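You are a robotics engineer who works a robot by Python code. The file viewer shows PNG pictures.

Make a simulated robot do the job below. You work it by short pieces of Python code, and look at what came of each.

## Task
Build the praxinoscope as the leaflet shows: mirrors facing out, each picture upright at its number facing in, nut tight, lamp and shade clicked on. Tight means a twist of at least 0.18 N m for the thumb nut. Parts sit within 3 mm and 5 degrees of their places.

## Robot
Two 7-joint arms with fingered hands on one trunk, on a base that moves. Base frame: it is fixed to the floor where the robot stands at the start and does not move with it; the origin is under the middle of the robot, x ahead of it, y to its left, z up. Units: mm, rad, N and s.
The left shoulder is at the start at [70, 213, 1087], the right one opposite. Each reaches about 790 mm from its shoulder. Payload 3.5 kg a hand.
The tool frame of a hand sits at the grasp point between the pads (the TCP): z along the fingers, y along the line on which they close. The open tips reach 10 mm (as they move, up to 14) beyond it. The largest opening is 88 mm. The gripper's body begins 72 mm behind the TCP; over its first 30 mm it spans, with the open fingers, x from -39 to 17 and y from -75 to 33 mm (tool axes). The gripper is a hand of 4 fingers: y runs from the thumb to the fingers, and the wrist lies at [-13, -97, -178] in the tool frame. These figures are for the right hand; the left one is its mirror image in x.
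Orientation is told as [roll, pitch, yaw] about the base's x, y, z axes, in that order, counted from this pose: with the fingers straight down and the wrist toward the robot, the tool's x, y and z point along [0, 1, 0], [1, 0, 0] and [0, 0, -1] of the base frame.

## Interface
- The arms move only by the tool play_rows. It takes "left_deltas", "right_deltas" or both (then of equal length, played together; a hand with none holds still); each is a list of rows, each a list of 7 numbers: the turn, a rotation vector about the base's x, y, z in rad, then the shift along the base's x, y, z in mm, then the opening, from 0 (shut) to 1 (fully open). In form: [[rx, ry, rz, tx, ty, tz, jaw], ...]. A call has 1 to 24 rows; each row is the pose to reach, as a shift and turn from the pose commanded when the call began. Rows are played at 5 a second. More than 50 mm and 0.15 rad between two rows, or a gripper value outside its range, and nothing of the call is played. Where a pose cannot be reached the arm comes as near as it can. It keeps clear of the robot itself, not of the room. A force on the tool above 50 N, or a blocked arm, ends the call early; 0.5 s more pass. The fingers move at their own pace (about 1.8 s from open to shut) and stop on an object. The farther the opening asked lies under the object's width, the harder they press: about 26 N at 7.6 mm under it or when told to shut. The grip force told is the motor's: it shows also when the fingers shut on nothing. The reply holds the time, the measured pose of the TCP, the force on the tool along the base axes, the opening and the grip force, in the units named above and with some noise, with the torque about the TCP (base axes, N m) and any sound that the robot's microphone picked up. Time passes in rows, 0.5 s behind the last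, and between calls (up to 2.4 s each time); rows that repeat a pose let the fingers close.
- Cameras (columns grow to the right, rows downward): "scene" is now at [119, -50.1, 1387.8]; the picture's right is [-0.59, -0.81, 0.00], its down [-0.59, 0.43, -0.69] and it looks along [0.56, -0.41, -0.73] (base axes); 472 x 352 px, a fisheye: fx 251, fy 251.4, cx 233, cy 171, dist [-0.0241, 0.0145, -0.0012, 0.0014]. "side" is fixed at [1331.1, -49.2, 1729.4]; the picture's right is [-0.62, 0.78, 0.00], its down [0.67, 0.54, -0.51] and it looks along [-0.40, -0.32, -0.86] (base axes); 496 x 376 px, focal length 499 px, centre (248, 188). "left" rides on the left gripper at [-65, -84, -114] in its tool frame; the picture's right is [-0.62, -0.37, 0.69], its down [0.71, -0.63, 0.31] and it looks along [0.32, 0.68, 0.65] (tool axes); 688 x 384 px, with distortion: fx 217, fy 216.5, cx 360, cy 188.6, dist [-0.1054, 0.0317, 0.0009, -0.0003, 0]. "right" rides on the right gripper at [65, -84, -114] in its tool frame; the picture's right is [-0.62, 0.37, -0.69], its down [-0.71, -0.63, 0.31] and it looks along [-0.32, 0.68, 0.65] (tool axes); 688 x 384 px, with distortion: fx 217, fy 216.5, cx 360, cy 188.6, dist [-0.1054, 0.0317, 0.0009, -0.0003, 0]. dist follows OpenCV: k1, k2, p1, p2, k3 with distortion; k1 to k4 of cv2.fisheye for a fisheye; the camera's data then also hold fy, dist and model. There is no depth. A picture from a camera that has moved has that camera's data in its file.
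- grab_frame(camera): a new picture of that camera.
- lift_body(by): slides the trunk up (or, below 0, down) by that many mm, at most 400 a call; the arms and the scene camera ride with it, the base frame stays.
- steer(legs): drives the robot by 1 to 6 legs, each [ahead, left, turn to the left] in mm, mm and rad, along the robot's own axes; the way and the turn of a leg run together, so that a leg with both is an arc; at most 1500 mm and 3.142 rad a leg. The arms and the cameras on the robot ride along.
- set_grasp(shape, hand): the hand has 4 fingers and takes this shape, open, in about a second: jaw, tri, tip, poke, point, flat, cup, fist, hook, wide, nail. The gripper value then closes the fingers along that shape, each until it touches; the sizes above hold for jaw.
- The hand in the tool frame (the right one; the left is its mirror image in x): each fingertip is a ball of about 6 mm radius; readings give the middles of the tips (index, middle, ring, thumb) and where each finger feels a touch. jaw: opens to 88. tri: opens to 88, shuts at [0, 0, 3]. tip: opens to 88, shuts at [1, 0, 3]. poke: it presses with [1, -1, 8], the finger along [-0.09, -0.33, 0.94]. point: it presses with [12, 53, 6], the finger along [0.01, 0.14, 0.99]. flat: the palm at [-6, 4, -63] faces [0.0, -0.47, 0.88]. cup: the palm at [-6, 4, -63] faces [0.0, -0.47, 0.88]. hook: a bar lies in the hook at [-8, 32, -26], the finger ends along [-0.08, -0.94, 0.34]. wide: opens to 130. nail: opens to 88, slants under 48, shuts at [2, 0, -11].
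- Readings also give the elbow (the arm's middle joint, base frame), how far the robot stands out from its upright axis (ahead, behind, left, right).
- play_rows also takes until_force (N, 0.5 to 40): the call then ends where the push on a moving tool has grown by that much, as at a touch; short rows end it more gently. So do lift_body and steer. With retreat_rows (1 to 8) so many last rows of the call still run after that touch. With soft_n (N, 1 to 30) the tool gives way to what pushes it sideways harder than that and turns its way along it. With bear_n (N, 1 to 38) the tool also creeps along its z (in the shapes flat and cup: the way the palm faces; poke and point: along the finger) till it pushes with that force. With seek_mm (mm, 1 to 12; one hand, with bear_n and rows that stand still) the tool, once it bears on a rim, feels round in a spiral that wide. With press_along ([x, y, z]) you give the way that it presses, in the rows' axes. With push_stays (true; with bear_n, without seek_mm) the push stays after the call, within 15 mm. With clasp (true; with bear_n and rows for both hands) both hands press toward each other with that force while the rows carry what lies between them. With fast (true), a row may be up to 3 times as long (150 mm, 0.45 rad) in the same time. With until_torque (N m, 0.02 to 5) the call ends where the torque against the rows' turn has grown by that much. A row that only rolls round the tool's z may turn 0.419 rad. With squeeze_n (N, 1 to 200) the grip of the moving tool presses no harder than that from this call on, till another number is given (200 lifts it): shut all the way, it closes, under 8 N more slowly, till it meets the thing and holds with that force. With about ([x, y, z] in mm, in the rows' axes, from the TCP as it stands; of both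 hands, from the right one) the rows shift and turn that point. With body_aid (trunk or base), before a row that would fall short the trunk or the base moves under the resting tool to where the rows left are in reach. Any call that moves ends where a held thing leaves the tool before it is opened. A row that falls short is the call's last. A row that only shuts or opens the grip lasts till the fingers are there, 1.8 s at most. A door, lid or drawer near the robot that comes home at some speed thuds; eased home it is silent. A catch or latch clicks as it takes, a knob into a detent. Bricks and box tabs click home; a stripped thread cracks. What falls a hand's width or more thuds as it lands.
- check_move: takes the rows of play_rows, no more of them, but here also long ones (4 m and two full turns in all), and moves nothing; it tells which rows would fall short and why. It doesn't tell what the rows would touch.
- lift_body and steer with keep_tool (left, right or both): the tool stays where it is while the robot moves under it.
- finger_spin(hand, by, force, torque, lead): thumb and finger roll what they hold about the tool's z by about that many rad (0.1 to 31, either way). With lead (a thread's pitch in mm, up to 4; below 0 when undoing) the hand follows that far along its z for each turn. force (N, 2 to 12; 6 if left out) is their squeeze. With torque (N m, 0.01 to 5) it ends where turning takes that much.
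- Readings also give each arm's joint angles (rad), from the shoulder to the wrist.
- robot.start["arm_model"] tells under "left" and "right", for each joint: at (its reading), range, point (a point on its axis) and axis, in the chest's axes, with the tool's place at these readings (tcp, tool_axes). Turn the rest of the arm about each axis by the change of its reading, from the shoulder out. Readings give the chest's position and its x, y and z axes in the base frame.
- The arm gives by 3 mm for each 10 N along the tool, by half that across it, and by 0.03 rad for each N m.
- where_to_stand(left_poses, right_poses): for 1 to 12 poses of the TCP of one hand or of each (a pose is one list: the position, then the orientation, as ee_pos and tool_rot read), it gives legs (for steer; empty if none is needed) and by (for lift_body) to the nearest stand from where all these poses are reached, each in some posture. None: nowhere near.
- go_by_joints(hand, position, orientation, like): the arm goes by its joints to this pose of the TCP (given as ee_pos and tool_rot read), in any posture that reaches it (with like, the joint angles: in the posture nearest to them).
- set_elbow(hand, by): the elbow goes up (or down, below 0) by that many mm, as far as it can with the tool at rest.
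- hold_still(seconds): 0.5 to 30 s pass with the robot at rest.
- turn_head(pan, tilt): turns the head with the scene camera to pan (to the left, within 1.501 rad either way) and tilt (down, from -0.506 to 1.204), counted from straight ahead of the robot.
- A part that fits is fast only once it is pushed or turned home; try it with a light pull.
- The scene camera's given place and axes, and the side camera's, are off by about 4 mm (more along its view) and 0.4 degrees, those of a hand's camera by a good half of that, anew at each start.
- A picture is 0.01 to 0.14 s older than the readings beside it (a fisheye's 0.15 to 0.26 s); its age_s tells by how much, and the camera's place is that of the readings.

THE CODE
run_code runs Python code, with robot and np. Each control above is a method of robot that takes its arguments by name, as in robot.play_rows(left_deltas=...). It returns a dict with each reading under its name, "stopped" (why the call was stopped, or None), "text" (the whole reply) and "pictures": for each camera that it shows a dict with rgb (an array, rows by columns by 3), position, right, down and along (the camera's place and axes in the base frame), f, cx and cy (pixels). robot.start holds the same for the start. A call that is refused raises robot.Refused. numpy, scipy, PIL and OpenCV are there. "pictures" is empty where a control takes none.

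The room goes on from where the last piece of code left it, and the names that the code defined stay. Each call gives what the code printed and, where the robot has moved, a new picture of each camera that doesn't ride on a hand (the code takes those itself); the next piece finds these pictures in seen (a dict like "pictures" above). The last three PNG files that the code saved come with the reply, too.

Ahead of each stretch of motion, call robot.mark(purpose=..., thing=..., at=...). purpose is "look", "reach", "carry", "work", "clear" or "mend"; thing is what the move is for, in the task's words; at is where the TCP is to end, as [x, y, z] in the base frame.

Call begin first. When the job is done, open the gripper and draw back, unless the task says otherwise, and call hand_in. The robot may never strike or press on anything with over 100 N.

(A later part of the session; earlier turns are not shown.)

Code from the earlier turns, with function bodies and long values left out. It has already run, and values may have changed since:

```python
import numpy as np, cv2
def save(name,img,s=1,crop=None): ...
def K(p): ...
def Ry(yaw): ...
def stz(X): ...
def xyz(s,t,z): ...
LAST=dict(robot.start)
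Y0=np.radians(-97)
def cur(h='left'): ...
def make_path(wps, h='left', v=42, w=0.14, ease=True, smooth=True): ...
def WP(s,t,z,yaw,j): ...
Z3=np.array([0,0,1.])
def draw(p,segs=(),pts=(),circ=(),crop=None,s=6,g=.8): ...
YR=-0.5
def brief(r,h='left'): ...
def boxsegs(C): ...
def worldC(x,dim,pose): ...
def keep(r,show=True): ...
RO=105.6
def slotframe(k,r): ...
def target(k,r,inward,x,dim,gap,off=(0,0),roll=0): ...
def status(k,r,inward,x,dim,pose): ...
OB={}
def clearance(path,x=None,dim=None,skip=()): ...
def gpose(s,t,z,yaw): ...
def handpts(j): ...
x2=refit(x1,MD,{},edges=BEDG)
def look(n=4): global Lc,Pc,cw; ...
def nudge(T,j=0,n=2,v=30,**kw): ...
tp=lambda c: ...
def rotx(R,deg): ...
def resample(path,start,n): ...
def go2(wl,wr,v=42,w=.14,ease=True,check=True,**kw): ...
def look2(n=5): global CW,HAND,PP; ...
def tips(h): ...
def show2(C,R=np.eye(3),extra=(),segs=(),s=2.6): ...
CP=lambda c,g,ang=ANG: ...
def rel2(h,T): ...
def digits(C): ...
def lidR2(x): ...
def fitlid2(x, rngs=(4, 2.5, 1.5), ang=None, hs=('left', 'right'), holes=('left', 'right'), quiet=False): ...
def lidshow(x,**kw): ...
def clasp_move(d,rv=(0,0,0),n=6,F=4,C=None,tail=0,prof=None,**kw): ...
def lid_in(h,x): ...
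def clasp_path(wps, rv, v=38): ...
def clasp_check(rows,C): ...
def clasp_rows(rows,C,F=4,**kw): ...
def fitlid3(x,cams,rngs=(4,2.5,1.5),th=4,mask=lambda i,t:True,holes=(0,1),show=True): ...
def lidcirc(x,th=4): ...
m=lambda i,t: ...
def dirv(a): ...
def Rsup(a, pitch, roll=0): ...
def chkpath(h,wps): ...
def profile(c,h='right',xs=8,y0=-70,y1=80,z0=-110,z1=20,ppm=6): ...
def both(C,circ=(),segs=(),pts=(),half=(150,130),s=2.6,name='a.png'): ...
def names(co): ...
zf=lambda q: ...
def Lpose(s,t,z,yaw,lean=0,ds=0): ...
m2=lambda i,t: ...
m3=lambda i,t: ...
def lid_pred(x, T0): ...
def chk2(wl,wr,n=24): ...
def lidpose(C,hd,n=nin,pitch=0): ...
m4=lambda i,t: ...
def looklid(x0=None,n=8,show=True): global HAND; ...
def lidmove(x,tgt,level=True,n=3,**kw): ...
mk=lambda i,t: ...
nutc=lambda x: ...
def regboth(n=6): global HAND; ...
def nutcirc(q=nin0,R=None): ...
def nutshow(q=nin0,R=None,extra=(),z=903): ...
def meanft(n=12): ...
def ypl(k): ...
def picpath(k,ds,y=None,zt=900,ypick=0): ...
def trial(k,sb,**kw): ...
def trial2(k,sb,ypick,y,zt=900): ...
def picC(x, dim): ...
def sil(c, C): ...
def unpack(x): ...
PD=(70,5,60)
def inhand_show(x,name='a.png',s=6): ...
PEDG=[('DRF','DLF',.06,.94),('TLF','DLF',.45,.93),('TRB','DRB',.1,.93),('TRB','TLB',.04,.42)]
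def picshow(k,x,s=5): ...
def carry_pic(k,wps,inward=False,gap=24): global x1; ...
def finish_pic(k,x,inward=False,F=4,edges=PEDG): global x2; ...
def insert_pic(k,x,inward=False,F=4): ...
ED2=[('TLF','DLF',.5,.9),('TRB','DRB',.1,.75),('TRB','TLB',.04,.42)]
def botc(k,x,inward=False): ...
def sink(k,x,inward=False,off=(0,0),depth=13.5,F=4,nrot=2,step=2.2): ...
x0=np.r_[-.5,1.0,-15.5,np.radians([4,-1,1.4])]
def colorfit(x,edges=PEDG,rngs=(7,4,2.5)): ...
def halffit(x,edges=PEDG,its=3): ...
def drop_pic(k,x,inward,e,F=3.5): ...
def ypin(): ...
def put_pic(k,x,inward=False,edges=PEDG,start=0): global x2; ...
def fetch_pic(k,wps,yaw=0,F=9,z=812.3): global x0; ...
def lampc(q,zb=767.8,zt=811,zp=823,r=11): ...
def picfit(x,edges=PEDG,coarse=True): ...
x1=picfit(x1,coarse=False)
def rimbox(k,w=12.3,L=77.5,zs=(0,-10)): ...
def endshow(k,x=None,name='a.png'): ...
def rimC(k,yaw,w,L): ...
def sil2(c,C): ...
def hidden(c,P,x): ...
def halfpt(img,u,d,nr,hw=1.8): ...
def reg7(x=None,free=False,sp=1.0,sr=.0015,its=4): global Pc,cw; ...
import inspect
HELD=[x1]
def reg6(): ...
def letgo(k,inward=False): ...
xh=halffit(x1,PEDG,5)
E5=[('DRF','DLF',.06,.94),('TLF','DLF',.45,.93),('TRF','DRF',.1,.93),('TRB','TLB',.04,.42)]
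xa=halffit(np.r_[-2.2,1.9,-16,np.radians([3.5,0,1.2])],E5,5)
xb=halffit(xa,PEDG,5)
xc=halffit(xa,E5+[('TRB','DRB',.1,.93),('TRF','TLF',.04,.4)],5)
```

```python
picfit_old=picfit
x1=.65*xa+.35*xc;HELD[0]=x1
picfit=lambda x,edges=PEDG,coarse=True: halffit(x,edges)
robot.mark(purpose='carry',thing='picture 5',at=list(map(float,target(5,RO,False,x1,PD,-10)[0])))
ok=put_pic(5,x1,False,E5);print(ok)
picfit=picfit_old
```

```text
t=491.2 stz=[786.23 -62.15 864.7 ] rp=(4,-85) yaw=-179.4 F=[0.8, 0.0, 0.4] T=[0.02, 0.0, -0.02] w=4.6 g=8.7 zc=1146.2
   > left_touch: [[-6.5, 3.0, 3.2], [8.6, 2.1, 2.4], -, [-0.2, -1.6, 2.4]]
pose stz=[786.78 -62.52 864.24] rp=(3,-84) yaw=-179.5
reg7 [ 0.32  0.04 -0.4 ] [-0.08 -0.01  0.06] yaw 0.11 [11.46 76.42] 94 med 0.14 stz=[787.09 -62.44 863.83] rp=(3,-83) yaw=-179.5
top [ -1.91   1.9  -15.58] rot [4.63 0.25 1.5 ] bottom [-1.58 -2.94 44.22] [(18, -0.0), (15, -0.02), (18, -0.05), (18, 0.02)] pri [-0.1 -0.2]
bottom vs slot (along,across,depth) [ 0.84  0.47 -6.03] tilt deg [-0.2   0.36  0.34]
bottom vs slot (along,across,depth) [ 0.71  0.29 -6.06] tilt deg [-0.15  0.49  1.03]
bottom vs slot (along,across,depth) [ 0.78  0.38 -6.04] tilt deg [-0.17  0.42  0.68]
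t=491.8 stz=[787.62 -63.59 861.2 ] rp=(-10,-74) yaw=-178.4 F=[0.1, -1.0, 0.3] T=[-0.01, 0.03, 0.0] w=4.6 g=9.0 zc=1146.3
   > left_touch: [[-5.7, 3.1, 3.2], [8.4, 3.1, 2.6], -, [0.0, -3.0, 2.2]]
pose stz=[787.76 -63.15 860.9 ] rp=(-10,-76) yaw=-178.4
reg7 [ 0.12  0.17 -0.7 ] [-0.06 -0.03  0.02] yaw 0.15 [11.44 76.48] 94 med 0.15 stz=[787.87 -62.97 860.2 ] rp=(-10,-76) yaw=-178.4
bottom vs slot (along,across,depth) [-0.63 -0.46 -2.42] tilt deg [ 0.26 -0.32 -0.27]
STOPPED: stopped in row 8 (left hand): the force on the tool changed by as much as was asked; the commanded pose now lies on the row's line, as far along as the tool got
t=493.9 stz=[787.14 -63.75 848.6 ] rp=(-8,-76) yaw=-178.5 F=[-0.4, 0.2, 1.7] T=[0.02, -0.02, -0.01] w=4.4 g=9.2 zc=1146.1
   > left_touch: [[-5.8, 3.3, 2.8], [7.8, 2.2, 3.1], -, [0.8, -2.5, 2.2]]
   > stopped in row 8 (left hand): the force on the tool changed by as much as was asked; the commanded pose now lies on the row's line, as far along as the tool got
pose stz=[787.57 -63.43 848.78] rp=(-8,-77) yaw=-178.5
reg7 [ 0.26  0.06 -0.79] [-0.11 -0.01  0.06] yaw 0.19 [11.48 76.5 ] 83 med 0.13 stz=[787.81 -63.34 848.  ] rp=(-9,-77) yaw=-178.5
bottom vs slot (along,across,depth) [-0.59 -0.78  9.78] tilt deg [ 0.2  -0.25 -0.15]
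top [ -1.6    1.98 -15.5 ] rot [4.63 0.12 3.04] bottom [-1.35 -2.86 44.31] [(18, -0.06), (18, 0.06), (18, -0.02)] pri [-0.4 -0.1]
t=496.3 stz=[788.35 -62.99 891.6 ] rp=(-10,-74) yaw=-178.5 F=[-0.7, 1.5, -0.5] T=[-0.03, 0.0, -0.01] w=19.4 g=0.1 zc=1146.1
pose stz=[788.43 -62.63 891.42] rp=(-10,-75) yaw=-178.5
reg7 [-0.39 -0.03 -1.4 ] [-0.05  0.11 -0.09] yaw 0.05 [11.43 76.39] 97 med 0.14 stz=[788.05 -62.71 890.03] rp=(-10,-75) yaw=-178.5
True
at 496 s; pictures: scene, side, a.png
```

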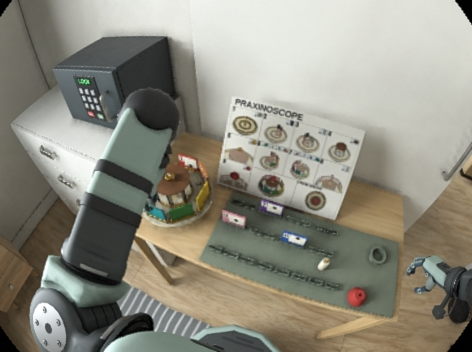

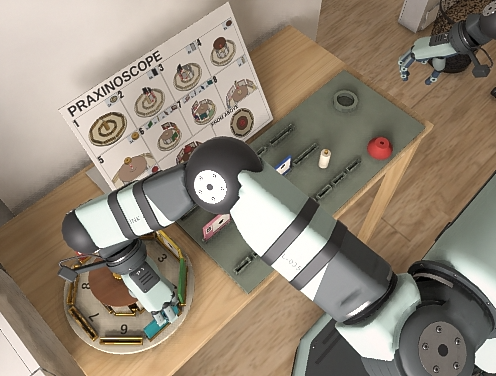

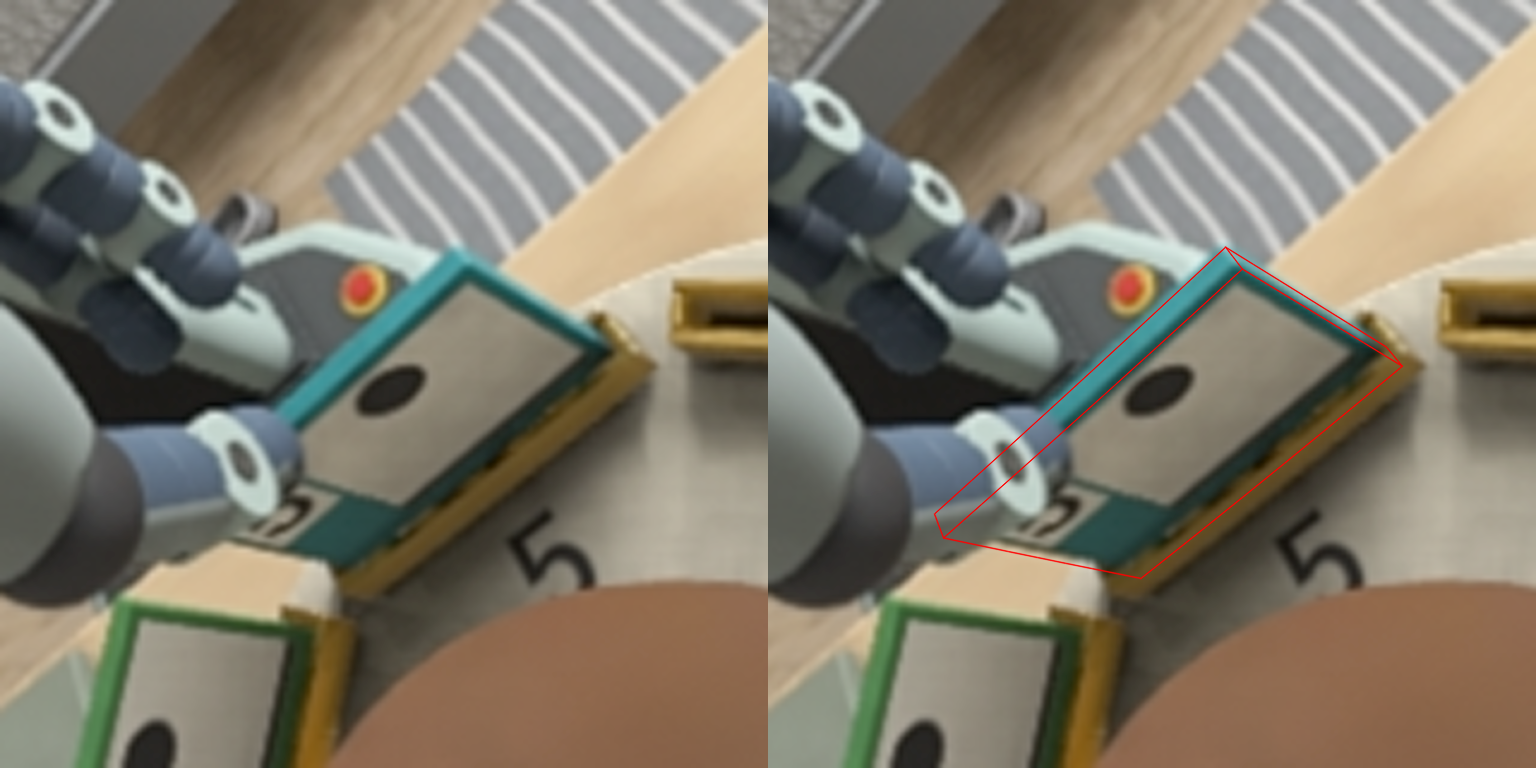

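```python
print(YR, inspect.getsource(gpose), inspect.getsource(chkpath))
G=gpose(393.5,-147.5,812.3,YR-180)
wps=[WP(700,-80,900,-179,.2),WP(520,-120,890,-180,.2),WP(400,-146,872,-180,.2)]
print(chkpath(wps+[(G[0]+[0,0,42],G[1],.2),(*G,.2)]))
print(clearance(make_path(wps+[(G[0]+[0,0,42],G[1],.2),(*G,.2)],'left',42,.14),None,None,('p6',)))
```

```text
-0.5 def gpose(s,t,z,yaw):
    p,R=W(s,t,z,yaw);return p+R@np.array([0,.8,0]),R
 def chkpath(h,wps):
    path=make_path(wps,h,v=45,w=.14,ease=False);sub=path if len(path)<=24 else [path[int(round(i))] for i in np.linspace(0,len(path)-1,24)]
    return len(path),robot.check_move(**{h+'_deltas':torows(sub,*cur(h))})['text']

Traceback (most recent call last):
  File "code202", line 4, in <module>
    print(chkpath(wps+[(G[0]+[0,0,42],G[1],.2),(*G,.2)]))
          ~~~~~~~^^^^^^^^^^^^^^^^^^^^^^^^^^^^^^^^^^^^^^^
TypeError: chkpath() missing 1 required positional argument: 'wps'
at 496 s; pictures: none, as the robot has not moved
```

```python
print(chkpath('left',wps+[(G[0]+[0,0,42],G[1],.2),(*G,.2)]))
print(clearance(make_path(wps+[(G[0]+[0,0,42],G[1],.2),(*G,.2)],'left',42,.14),None,None,('p6',)))
print(LAST['left_joint_angles'] if 'left_joint_angles' in LAST else [k for k in LAST])
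```

```text
(11, 'every row is in reach\nleft fingertips at the last pose, as now bent (base frame): [[839.0, -346.0, 808.0], [826.0, -344.0, 808.0], [809.0, -363.0, 858.0], [829.0, -374.0, 809.0]]')
clearance [('lid2', 19.6), ('P5', 22.6), ('P4', 25.0), ('lid', 26.8)]
19.57009501199149
['stopped', 'text', 'time_s', 'left_ee_pos', 'left_tool_rot', 'left_contact_force', 'left_torque', 'left_grip_width', 'left_grasp_force', 'left_shape', 'left_fingertips', 'left_joint angles', 'left_elbow', 'right_ee_pos', 'right_tool_rot', 'right_contact_force', 'right_torque', 'right_grip_width', 'right_grasp_force', 'right_shape', 'right_fingertips', 'right_joint angles', 'right_elbow', "left joints allow a turn about the tool's z of", 'trunk travel left (down, up)', 'robot x, y, heading', 'stands out', 'chest position', 'chest axes', 'head pan, tilt', 'pictures']
at 496 s; pictures: scene, side
```

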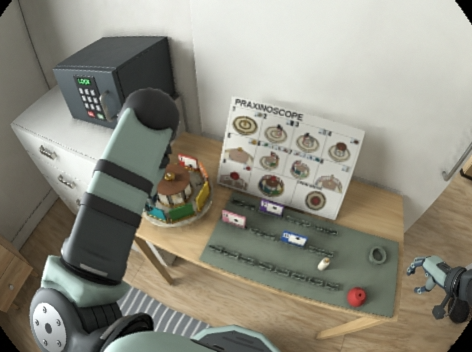

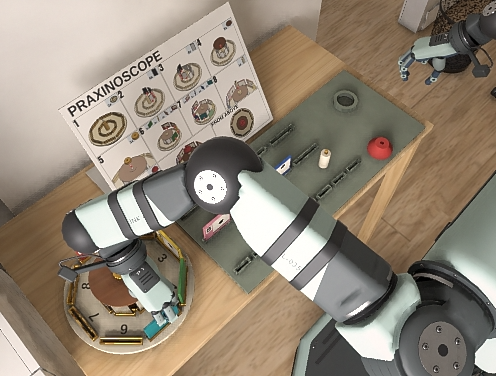

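```python
c,Rb,h=OB['leaf'];print(stz(c),h,[stz(c+Rb[:,i]*h[i]).round() for i in range(3)])
print(handpts(.2))
w=G[0]+G[1]@np.array([13,-97,-178]);print(stz(w),(w-c)@Rb)
```

```text
[ 482.16 -355.6   896.46] [212. 152.   3.] [array([ 270., -354.,  896.]), array([ 482., -281.,  764.]), array([ 482., -353.,  898.])]
[((-7, 14.8, 3), 6), ((7, 14.8, 3), 6), ((0, -15.8, 3), 6), ((-7, 24.04, -20), 8), ((7, 24.04, -20), 8), ((0, 32.4, -45), 12), ((0, -22.16, -22), 9), ((22, 8, -42), 9), ((0, -23.76, -52), 16), ((-64, -84, -114), 22), ((13, -97, -178), 50), ((10, -20, -100), 32)]
[ 379.66 -243.58  990.3 ] [102.95 -26.55 143.26]
at 496 s; pictures: none, as the robot has not moved
```

```python
fetch_pic(6,wps,yaw=-180)
HELD[0]=x0
save('a.png',draw(cw,boxsegs(worldC(x0,PD,Pc)),crop=(300,120,520,330),s=4))
```

```text
clearance [('lid2', 19.6), ('P5', 22.6), ('P4', 25.0), ('lid', 26.8)]
t=500.0 stz=[ 392.32 -145.17  811.6 ] rp=(1,-3) yaw=179.5 F=[0.6, -0.2, -0.6] T=[0.01, -0.03, 0.0] w=19.4 g=0.0 zc=1146.0
pose stz=[ 392.62 -145.88  811.54] rp=(0,-3) yaw=179.5
t=501.5 stz=[ 392.54 -146.15  813.5 ] rp=(3,-5) yaw=179.5 F=[-0.2, 0.5, -0.2] T=[0.0, -0.03, 0.04] w=0.6 g=9.1 zc=1146.0
   > left_mean force: [-0.04, -0.31, -0.05]
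   > left_touch: [[-7.2, 0.7, 3.9], [8.3, 1.4, 3.1], -, [0.1, -3.5, 2.9]]
   > right_mean force: [0.36, 0.19, -0.05]
pose stz=[ 393.01 -147.18  812.99] rp=(3,-3) yaw=179.4
[ -0.45   0.3  -14.51   0.03   0.     0.  ]
at 502 s; pictures: scene, side, a.png
```

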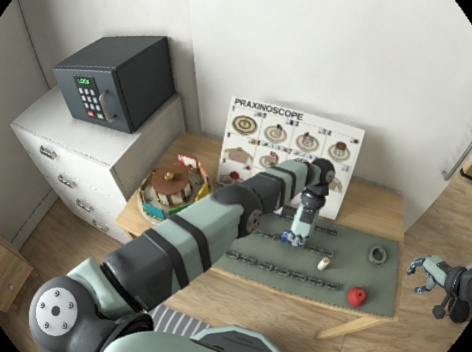

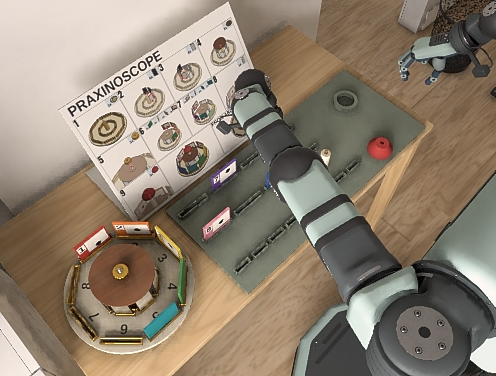

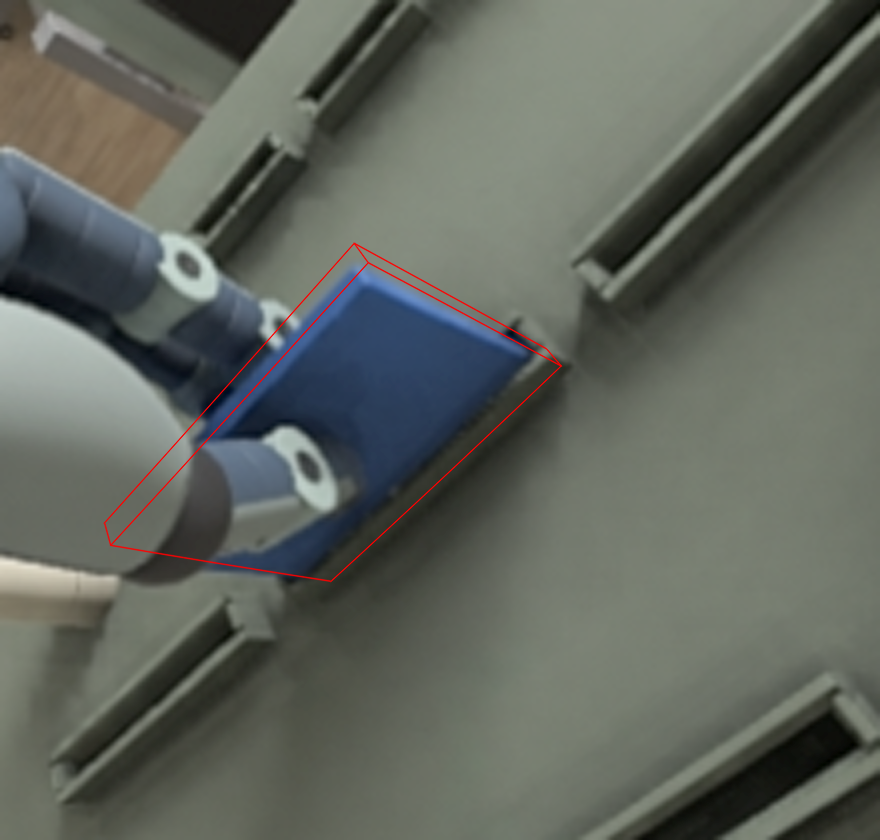

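```python
E6=[('TLF','DLF',.5,.7),('TRB','DRB',.1,.72),('TRB','TLB',.04,.42)]
xq=halffit(np.r_[2.5,-1,x0[2],np.radians([2,0,0])],E6,5)
x0=np.r_[np.clip(xq[0],0,4),0,x0[2],np.radians([3.2,-.5,0])];HELD[0]=x0
carry_pic(6,lambda T:[WP(400,-143,893,-172,0),WP(570,-90,908,-120,0),WP(770,-45,918,-68,0),(T[0]+xyz(-14,18,22)-xyz(0,0,0),Ry(Y0+np.radians(-49)),0.)],inward=True)
HELD[0]=x1
```

```text
top [  3.62  -0.82 -14.34] rot [-1.2  -0.68  2.13] bottom [ 2.88  0.42 45.64] [(18, -0.01), (18, 0.02), (18, 0.01)] pri [-0.   0.1]
clearance [('P5', -0.3), ('P4', 5.3), ('lid2', 15.4), ('lid', 17.3)]
Traceback (most recent call last):
  File "code206", line 4, in <module>
    carry_pic(6,lambda T:[WP(400,-143,893,-172,0),WP(570,-90,908,-120,0),WP(770,-45,918,-68,0),(T[0]+xyz(-14,18,22)-xyz(0,0,0),Ry(Y0+np.radians(-49)),0.)],inward=True)
    ~~~~~~~~~^^^^^^^^^^^^^^^^^^^^^^^^^^^^^^^^^^^^^^^^^^^^^^^^^^^^^^^^^^^^^^^^^^^^^^^^^^^^^^^^^^^^^^^^^^^^^^^^^^^^^^^^^^^^^^^^^^^^^^^^^^^^^^^^^^^^^^^^^^^^^^^^^^^^^^^^^^
  File "code173", line 11, in carry_pic
    safe_go([(p+22*Z3,R,0.)]+wps(T)+[(*T,0.)],x=x0,dim=PD,minc=3)
    ~~~~~~~^^^^^^^^^^^^^^^^^^^^^^^^^^^^^^^^^^^^^^^^^^^^^^^^^^^^^^
  File "code42", line 33, in safe_go
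    if c<minc and not kw.get('dry'):raise RuntimeError('too close')
                                    ^^^^^^^^^^^^^^^^^^^^^^^^^^^^^^^
RuntimeError: too close
at 502 s; pictures: none, as the robot has not moved
```

```python
x0=np.r_[3.4,0,x0[2],np.radians([2,-.5,1])];HELD[0]=x0
w6=lambda T:[WP(400,-143,895,-172,0),WP(570,-90,920,-120,0),WP(770,-50,930,-68,0),(T[0]+xyz(0,6,36)-xyz(0,0,0),Ry(Y0+np.radians(-48)),0.)]
T=target(6,RO,True,x0,PD,24);p,R=cur('left');ww=[(p+22*Z3,R,0.)]+w6(T)+[(*T,0.)]
clearance(make_path(ww,'left',42,.14),x0,PD);print(chkpath('left',ww))
carry_pic(6,w6,inward=True)
HELD[0]=x1
```

```text
clearance [('lid', 11.9), ('P5', 12.0), ('lid2', 15.7), ('P4', 17.1)]
(18, 'every row is in reach\nleft fingertips at the last pose, as now bent (base frame): [[1295.0, -360.0, 877.0], [1303.0, -372.0, 879.0], [1322.0, -374.0, 928.0], [1311.0, -356.0, 878.0]]')
clearance [('lid', 11.9), ('P5', 12.0), ('lid2', 15.7), ('P4', 17.1)]
t=506.7 stz=[862.51 -93.38 881.1 ] rp=(7,-27) yaw=-44.1 F=[0.0, 0.4, -0.4] T=[0.01, 0.03, -0.02] w=0.9 g=8.7 zc=1146.1
   > left_touch: [[-8.4, 2.4, 3.3], [6.8, 0.7, 3.1], -, [-0.3, -3.1, 2.9]]
pose stz=[862.66 -92.82 881.25] rp=(7,-27) yaw=-44.1
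reg7 [-0.02 -0.57 -0.17] [-0.11 -0.32  0.1 ] yaw 0.04 [11.77 76.35] 101 med 0.08 stz=[862.71 -93.38 881.08] rp=(7,-27) yaw=-44.1
colour [  2.38   0.96 -15.47] [ 3.37 -1.85 -1.52] [14, 14, 14, 14]
top [  3.14   0.55 -15.78] rot [ 2.88 -3.64 -1.28] bottom [-0.7  -2.42 44.02] [(18, 0.01), (18, 0.01), (18, -0.0), (17, 0.04)] pri [-0.5 -1.2]
bottom vs slot (along,across,depth) [ -0.69   0.07 -23.44] tilt deg [ 1.44 -2.83 -2.21]
at 507 s; pictures: scene, side, a.png
```

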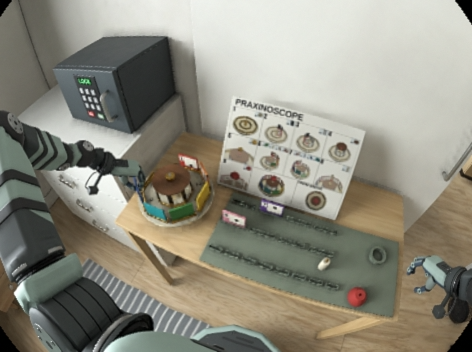

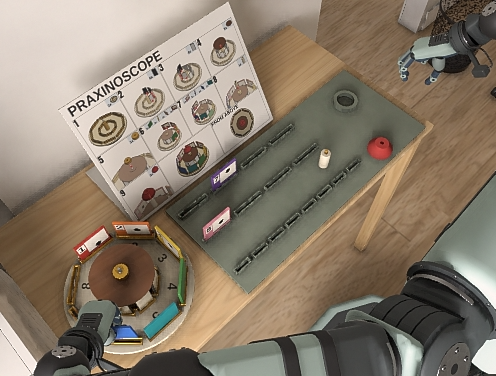

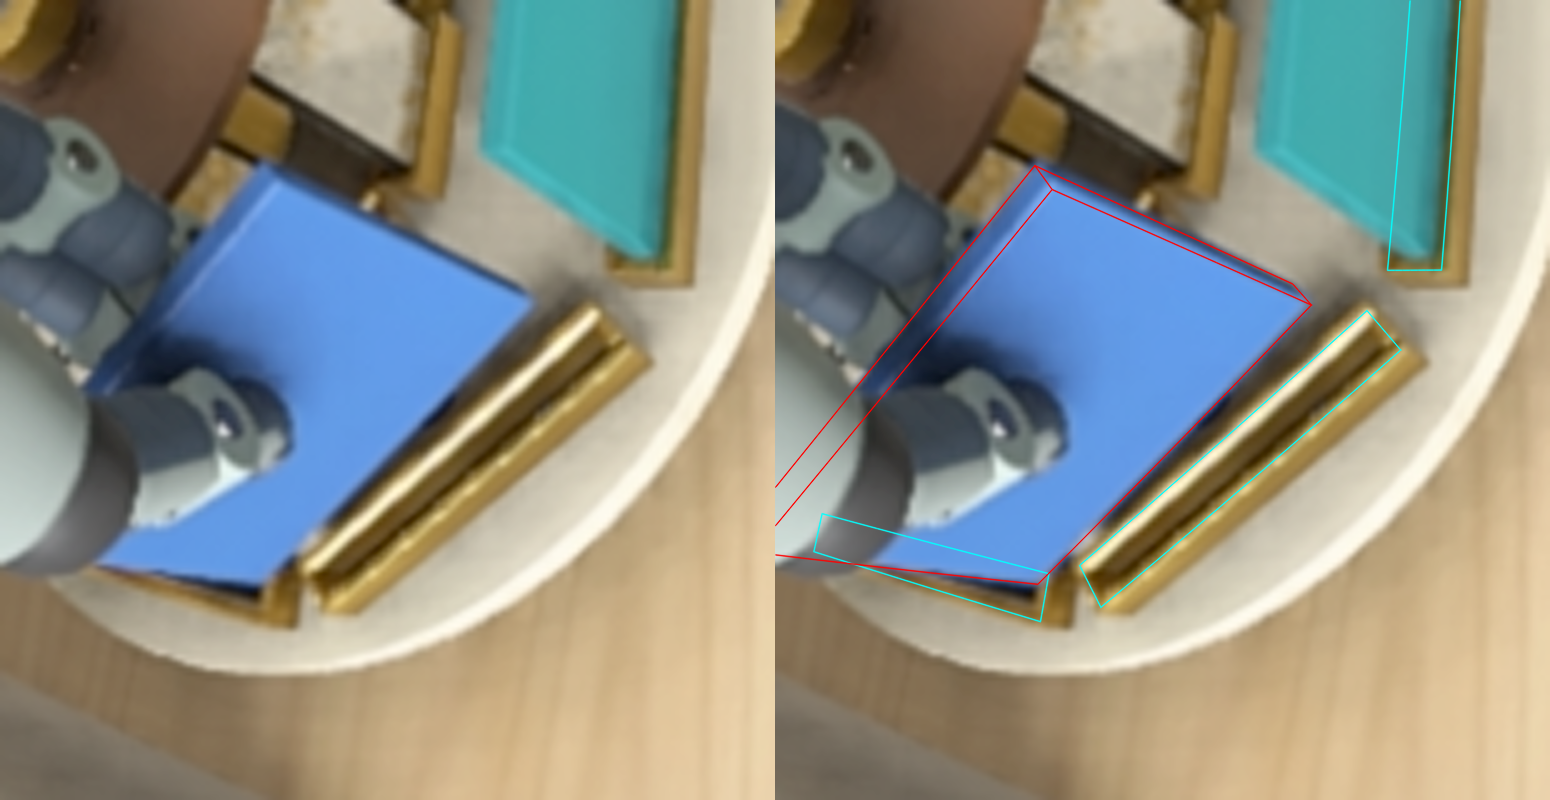

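```python
look(10);reg6()
xa=halffit(np.r_[2,.8,-15.5,np.radians([3,-2,-1.3])],E5,5);status(6,RO,True,xa,PD,Pc)
xb=halffit(xa,PEDG,5);status(6,RO,True,xb,PD,Pc)
xc=halffit(xa,E5+[('TRB','DRB',.1,.93)],5);status(6,RO,True,xc,PD,Pc)
cr=(335,172,445,275)
save('a.png',np.hstack([draw(cw,boxsegs(worldC(xa,PD,Pc)),crop=cr,s=7),draw(cw,boxsegs(worldC(xc,PD,Pc)),crop=cr,s=7)]))
```

```text
pose stz=[862.66 -92.82 881.25] rp=(7,-27) yaw=-44.1
reg7 [ 0.03 -0.55 -0.17] [-0.1  -0.28  0.11] yaw 0.02 [11.8  76.35] 98 med 0.07 stz=[862.75 -93.36 881.08] rp=(7,-27) yaw=-44.1
top [  1.99   0.92 -15.81] rot [ 3.2  -2.27 -1.88] bottom [-0.45 -2.39 44.05] [(18, 0.01), (18, -0.04), (18, 0.03), (18, 0.04)] pri [-1.  -1.2]
bottom vs slot (along,across,depth) [ -0.74   0.08 -23.51] tilt deg [ 1.63 -1.92 -2.79]
top [  2.89   0.65 -15.8 ] rot [ 2.98 -3.39 -1.49] bottom [-0.7  -2.42 44.02] [(18, 0.01), (18, 0.01), (18, 0.01), (17, -0.01)] pri [-0.7 -1.2]
bottom vs slot (along,across,depth) [ -0.99   0.06 -23.55] tilt deg [ 1.4  -3.04 -2.38]
top [  2.23   0.87 -15.77] rot [ 3.14 -2.59 -1.85] bottom [-0.53 -2.38 44.08] [(18, 0.01), (18, -0.03), (18, -0.09), (18, 0.03), (18, 0.08)] pri [-0.9 -1.2]
bottom vs slot (along,across,depth) [ -0.82   0.1  -23.48] tilt deg [ 1.58 -2.24 -2.75]
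at 507 s; pictures: a.png
```

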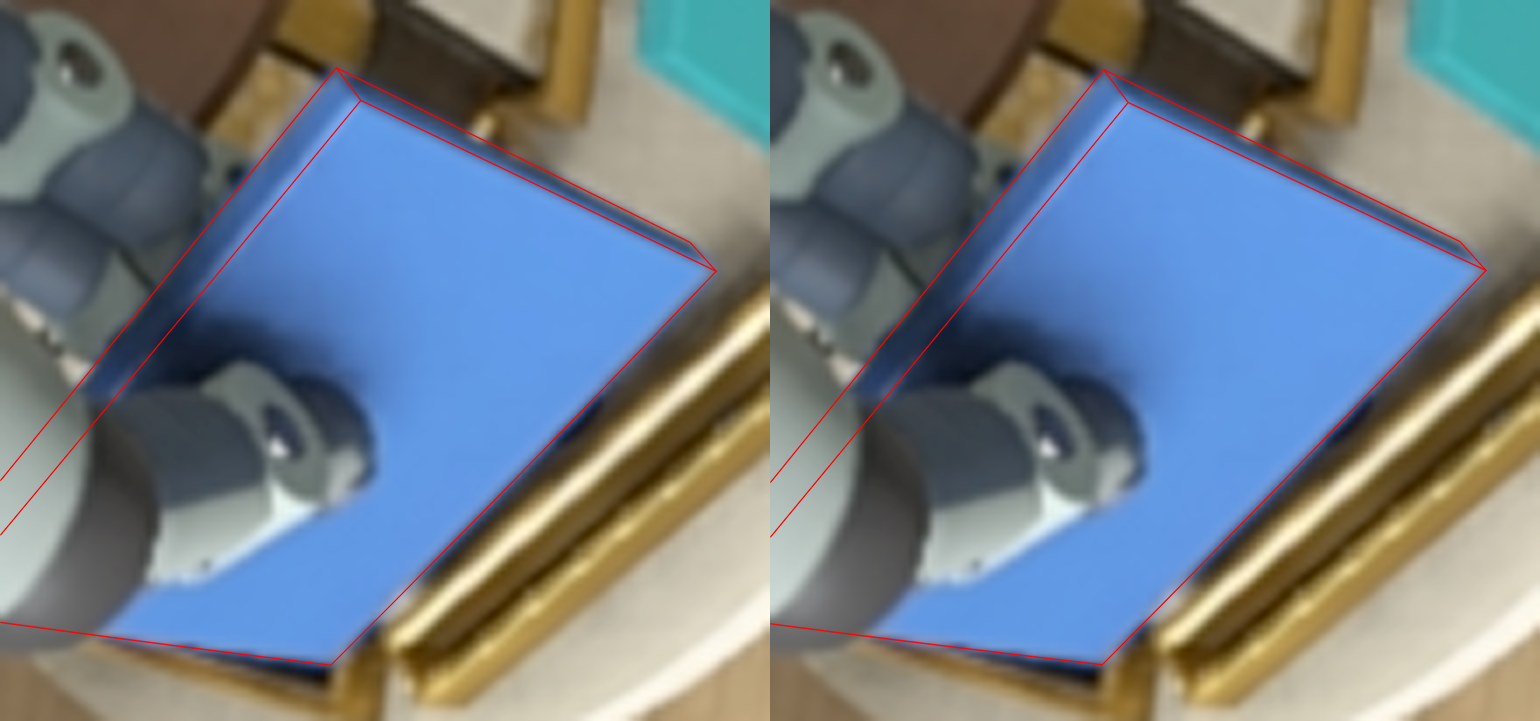

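```python
x1=xc;HELD[0]=x1;E6b=E5+[('TRB','DRB',.1,.93)]
picfit=lambda x,edges=PEDG,coarse=True: halffit(x,edges)
robot.mark(purpose='carry',thing='picture 6',at=list(map(float,target(6,RO,True,x1,PD,-10)[0])))
ok=put_pic(6,x1,True,E6b);print(ok)
picfit=picfit_old
```

```text
t=507.5 stz=[861.29 -90.81 865.5 ] rp=(44,-55) yaw=-46.8 F=[0.1, 0.5, 0.1] T=[-0.03, 0.01, 0.04] w=0.0 g=8.9 zc=1146.1
   > left_touch: [[-7.4, 1.7, 3.0], [6.7, 0.8, 2.9], -, [-1.1, -3.2, 3.1]]
pose stz=[862.23 -90.28 864.98] rp=(44,-55) yaw=-46.8
reg7 [ 0.7  -1.01 -0.1 ] [-0.15 -0.21  0.29] yaw 0.02 [11.78 76.42] 98 med 0.06 stz=[863.05 -91.2  864.88] rp=(44,-55) yaw=-46.8
top [  1.81  -0.04 -15.66] rot [ 1.88 -2.27 -3.95] bottom [-0.63 -1.93 44.26] [(18, 0.03), (18, 0.02), (18, -0.24), (18, 0.05), (18, 0.66)] pri [-0.3 -1. ]
bottom vs slot (along,across,depth) [-0.47 -0.33 -7.29] tilt deg [-0.07 -0.13 -0.08]
bottom vs slot (along,across,depth) [-0.58  0.12 -7.13] tilt deg [-1.38  0.12 -2.16]
PAUSED
None
at 507 s; pictures: scene, side, a.png
```

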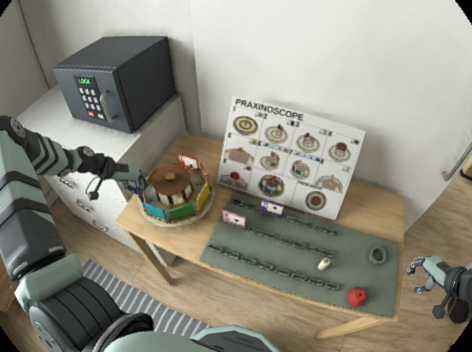

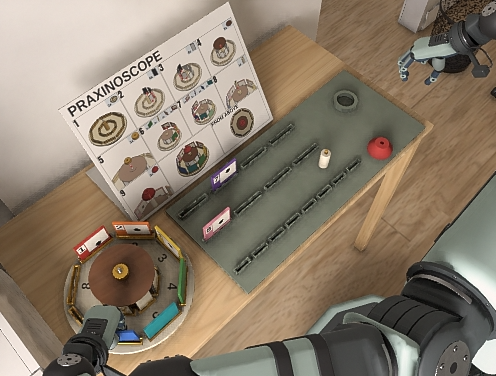

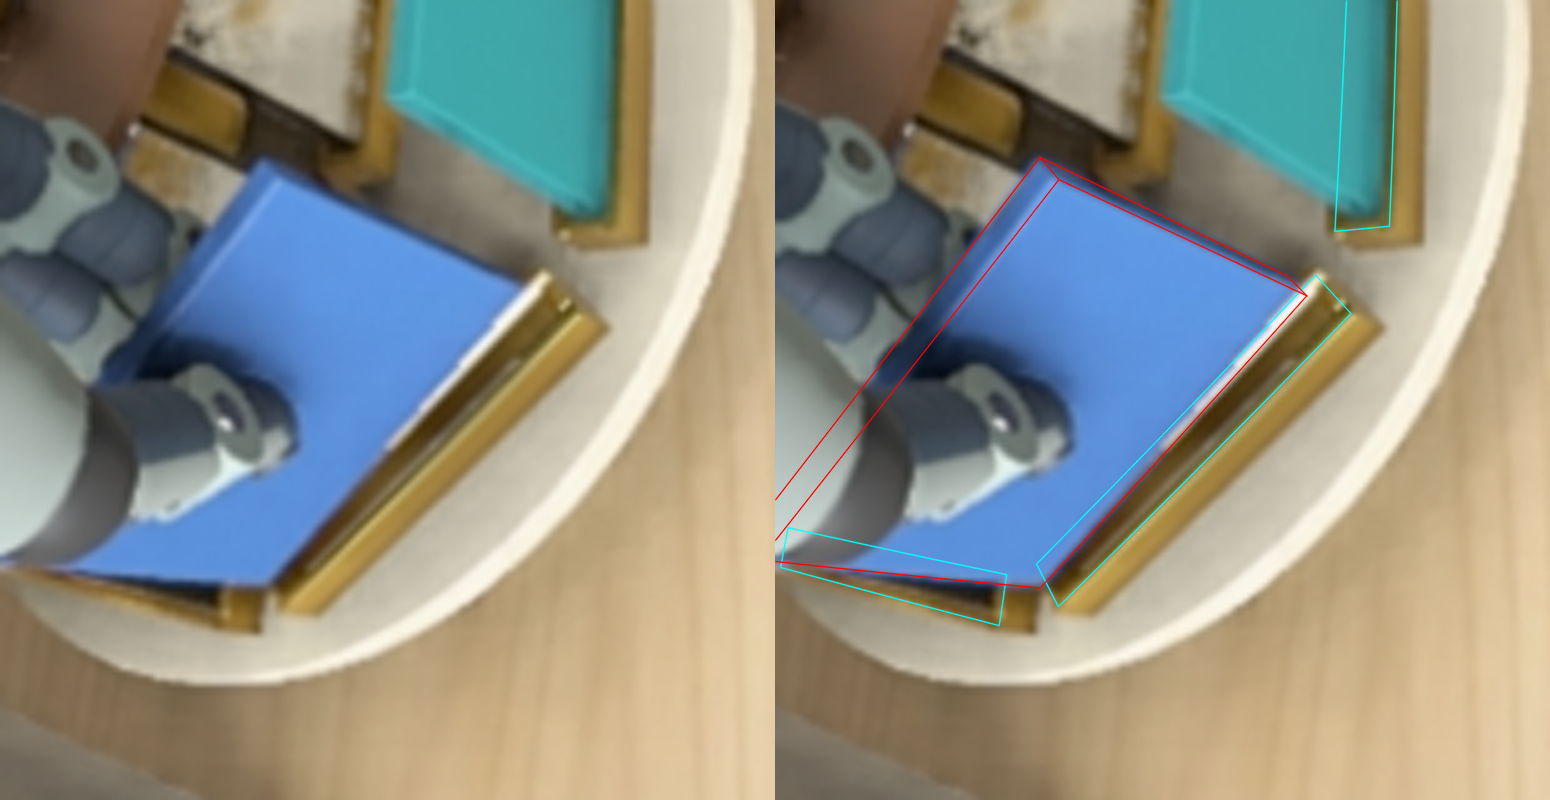

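```python
look(10);reg6()
E6c=[('DRF','DLF',.6,.95),('TLF','DLF',.42,.93),('TRF','DRF',.1,.9),('TRB','TLB',.04,.42)]
xa=halffit(x2,E6c,5);status(6,RO,True,xa,PD,Pc)
xb=halffit(x1,E6c,5);status(6,RO,True,xb,PD,Pc)
cr=(335,172,450,280)
save('a.png',np.hstack([draw(cw,boxsegs(worldC(x1,PD,Pc)),crop=cr,s=6.8),draw(cw,boxsegs(worldC(xa,PD,Pc)),crop=cr,s=6.8)]))
print(tips('left'))
```

```text
pose stz=[862.23 -90.28 864.98] rp=(44,-55) yaw=-46.8
reg7 [ 0.69 -1.02 -0.11] [-0.16 -0.23  0.29] yaw 0.02 [11.78 76.42] 98 med 0.05 stz=[863.04 -91.21 864.87] rp=(44,-55) yaw=-46.8
top [  1.72  -0.22 -15.59] rot [ 1.14 -2.16 -4.7 ] bottom [-0.59 -1.32 44.36] [(18, 0.01), (18, -0.0), (18, 0.01), (18, 0.01)] pri [-0.4 -0.9]
bottom vs slot (along,across,depth) [-0.56  0.75 -7.06] tilt deg [-2.14  0.2  -2.9 ]
top [  1.72  -0.22 -15.59] rot [ 1.14 -2.17 -4.7 ] bottom [-0.59 -1.31 44.36] [(18, 0.01), (18, -0.0), (18, 0.01), (18, 0.01)] pri [-0.4 -0.9]
bottom vs slot (along,across,depth) [-0.56  0.75 -7.06] tilt deg [-2.14  0.19 -2.9 ]
[array([1215.04, -423.01,  879.51]), array([1220.63, -438.57,  879.91]), array([1232.05, -447.95,  937.72]), array([1229.35, -426.28,  879.52])]
at 507 s; pictures: a.png
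```

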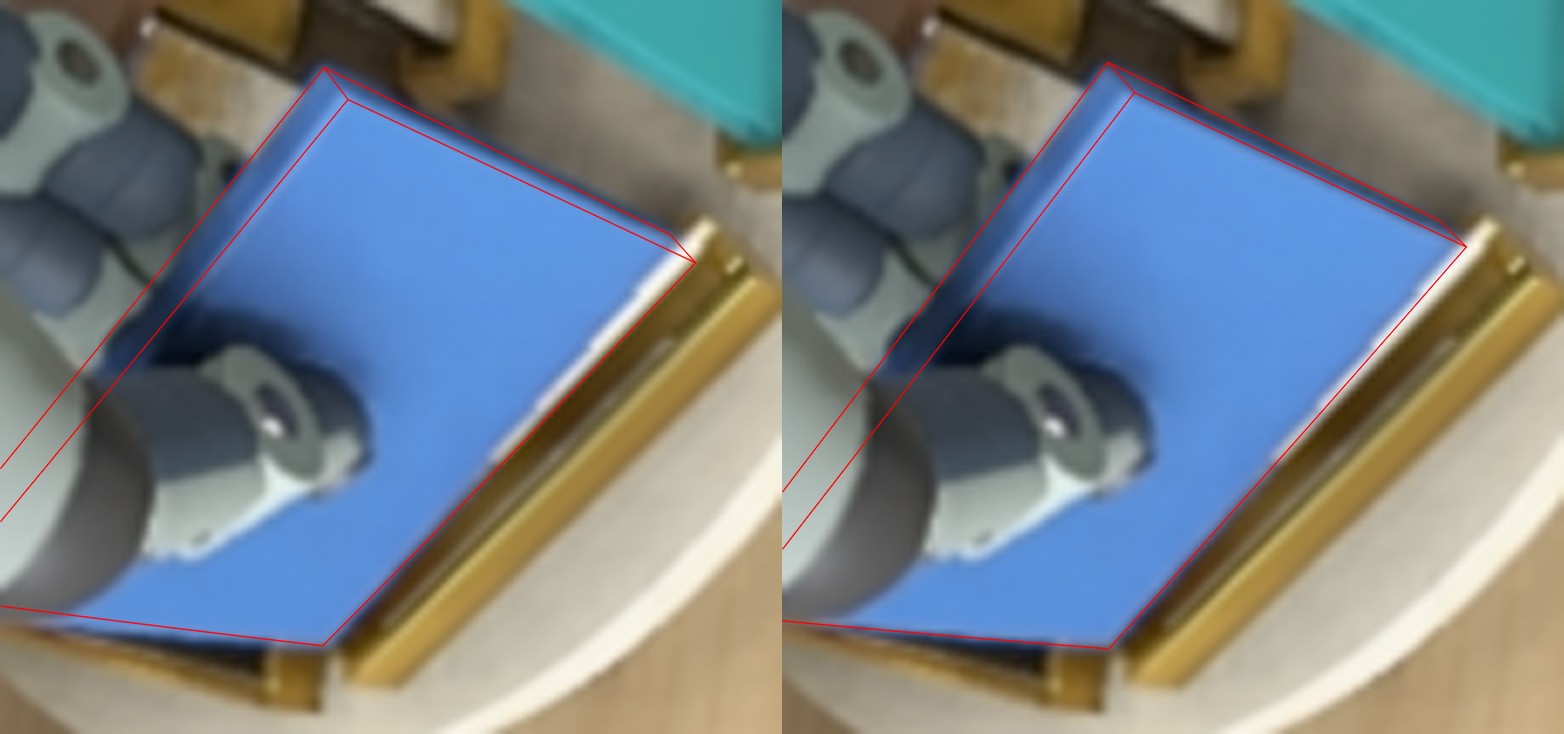

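```python
x1=xa;HELD[0]=x1
T=target(6,RO,True,x1,PD,3.5);dp=T[0]-Pc[0];dp[:2]*=.7
nudge((Pc[0]+dp,T[1]),v=9);look(8);reg6()
status(6,RO,True,x1,PD,Pc)
xa=halffit(x1,E6c,5);e,a=status(6,RO,True,xa,PD,Pc);xb=halffit(x1,E5,5);status(6,RO,True,xb,PD,Pc);botc(6,xa,True)
picshow(6,xa)
```

```text
t=508.1 stz=[861.83 -91.95 861.5 ] rp=(39,-24) yaw=-49.9 F=[0.1, 0.0, -1.2] T=[0.03, 0.01, -0.02] w=0.5 g=8.6 zc=1146.1
   > left_touch: [[-7.1, 1.8, 2.8], [7.5, 1.3, 2.3], -, [-0.1, -2.8, 2.4]]
pose stz=[861.6  -91.27 861.58] rp=(39,-23) yaw=-49.9
reg7 [ 0.77 -1.55 -0.28] [-0.2  -0.46  0.4 ] yaw 0.08 [11.77 76.47] 96 med 0.09 stz=[862.56 -92.71 861.3 ] rp=(39,-23) yaw=-49.9
bottom vs slot (along,across,depth) [ 0.1   0.77 -3.47] tilt deg [-0.27  0.    0.24]
top [  1.68  -0.17 -15.78] rot [ 1.16 -2.19 -4.71] bottom [-0.66 -1.29 44.16] [(18, 0.01), (18, 0.01), (18, -0.01), (18, 0.01)] pri [-0.5 -1.1]
bottom vs slot (along,across,depth) [ 0.02  0.79 -3.67] tilt deg [-0.26 -0.02  0.24]
top [  1.64  -0.17 -15.83] rot [ 1.26 -2.19 -4.6 ] bottom [-0.7  -1.4  44.12] [(18, 0.02), (18, 0.03), (18, -0.01), (18, 0.01)] pri [-0.4 -1.1]
bottom vs slot (along,across,depth) [-0.01  0.67 -3.71] tilt deg [-0.15 -0.02  0.34]
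R [-34.98   0.64  -3.68] L [35.02  0.93 -3.65]
at 508 s; pictures: scene, side, a.png
```

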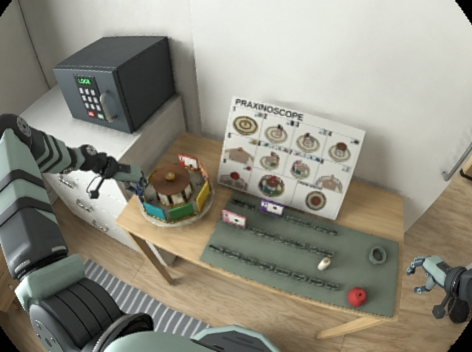

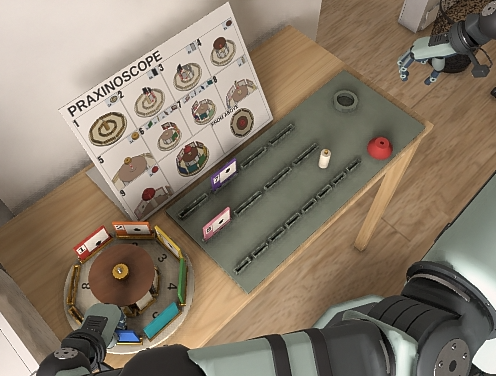

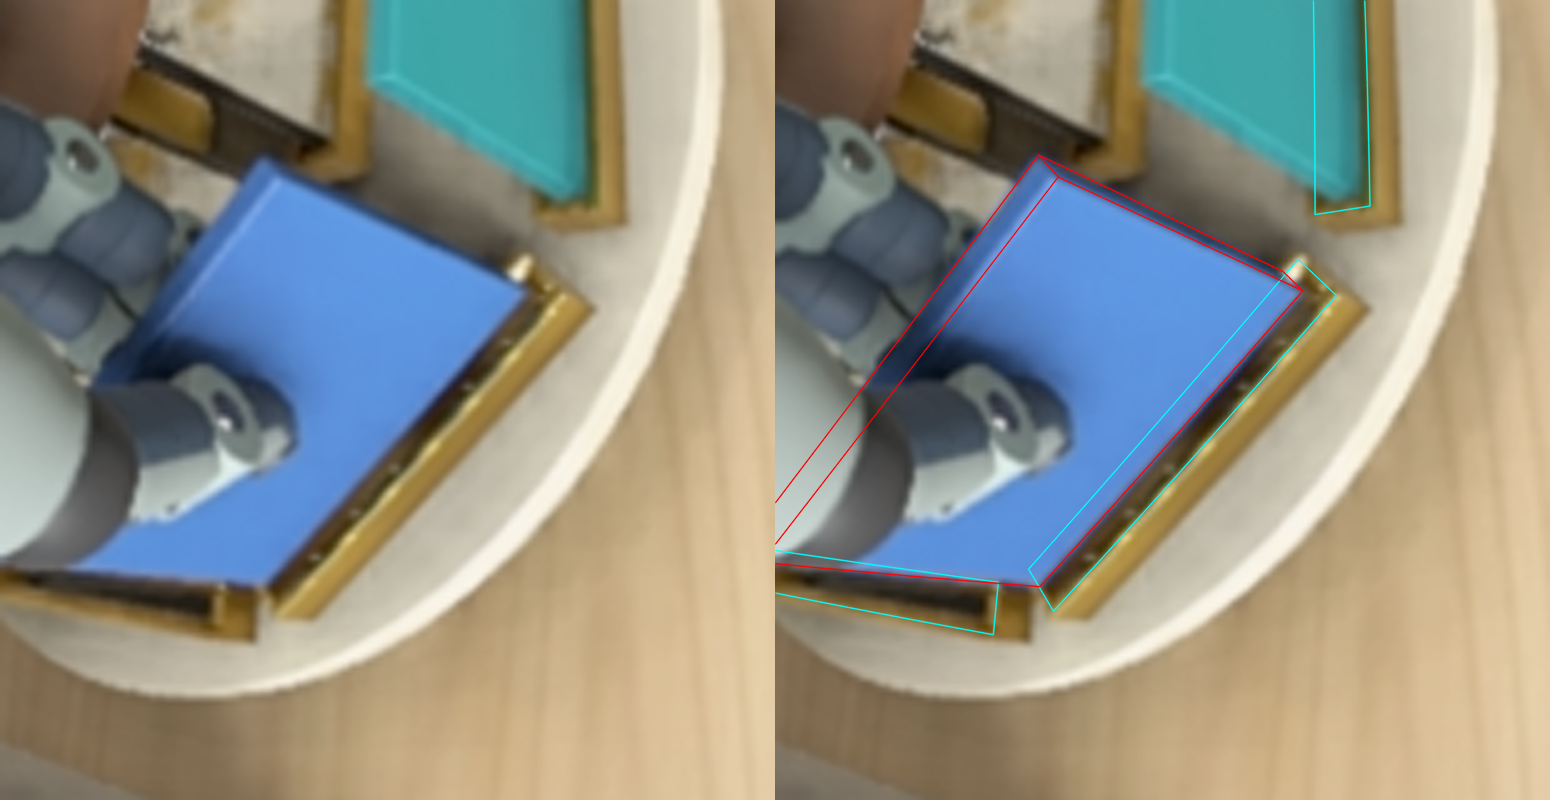

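```python
x1=(xa+xb)/2;HELD[0]=x1
def drop_pic(k,x,inward,e,F=3.5,g=0.):
    n=int(np.ceil((13.5-e[2])/2.2));c_,o_=slotframe(k,RO);y_=-o_ if inward else o_;d=-g*(e[0]*np.cross(y_,-Z3)+e[1]*y_)
    rows=[[0,0,0,float(d[0]),float(d[1]),-2.2*(i+1),0.] for i in range(n)]
    r=keep(robot.play_rows(left_deltas=rows,until_force=F),False);brief(r);look(5);reg6();e,a=status(k,RO,inward,x,PD,Pc)
    if e[2]>8.5:
        xs=halffit(x,ED2)
        if abs(np.degrees(xs[4]-x[4]))<2.5:letgo(k,inward);return True
    picshow(k,x);print('NOT RELEASED');return False
print(ED2)
print(drop_pic(6,x1,True,e,g=.4))
```

```text
[('TLF', 'DLF', 0.5, 0.9), ('TRB', 'DRB', 0.1, 0.75), ('TRB', 'TLB', 0.04, 0.42)]
STOPPED: stopped in row 8 (left hand): the force on the tool changed by as much as was asked; the commanded pose now lies on the row's line, as far along as the tool got
t=510.3 stz=[861.98 -92.34 847.8 ] rp=(37,-21) yaw=-49.8 F=[0.9, -0.5, 0.6] T=[0.04, 0.02, -0.03] w=1.3 g=9.0 zc=1146.1
   > left_touch: [[-8.0, 2.3, 2.7], [6.9, 0.8, 2.7], -, [-0.7, -3.8, 1.7]]
   > stopped in row 8 (left hand): the force on the tool changed by as much as was asked; the commanded pose now lies on the row's line, as far along as the tool got
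pose stz=[861.78 -92.03 847.55] rp=(37,-21) yaw=-49.8
reg7 [ 0.47 -0.38  0.31] [-0.11  0.07  0.14] yaw 0.03 [11.8  76.41] 92 med 0.07 stz=[862.29 -92.35 847.86] rp=(37,-21) yaw=-49.8
bottom vs slot (along,across,depth) [-0.57  0.57  9.75] tilt deg [-0.08 -0.1   0.14]
top [  3.01   0.75 -15.85] rot [ 3.48 -3.22 -2.68] bottom [-0.44 -2.81 43.95] [(18, -0.03), (18, 0.03), (18, 0.05)] pri [-0.8 -1.3]
t=512.7 stz=[861.58 -90.78 889.1 ] rp=(38,-22) yaw=-49.8 F=[1.0, 0.1, -0.2] T=[0.01, -0.01, -0.02] w=17.3 g=0.0 zc=1146.1
pose stz=[862.49 -90.87 889.27] rp=(38,-22) yaw=-49.8
reg7 [ 0.59 -0.79  0.23] [-0.17 -0.32  0.24] yaw -0.05 [11.76 76.34] 99 med 0.09 stz=[863.16 -91.59 889.5 ] rp=(38,-22) yaw=-49.8
True
at 513 s; pictures: scene, side, a.png
```

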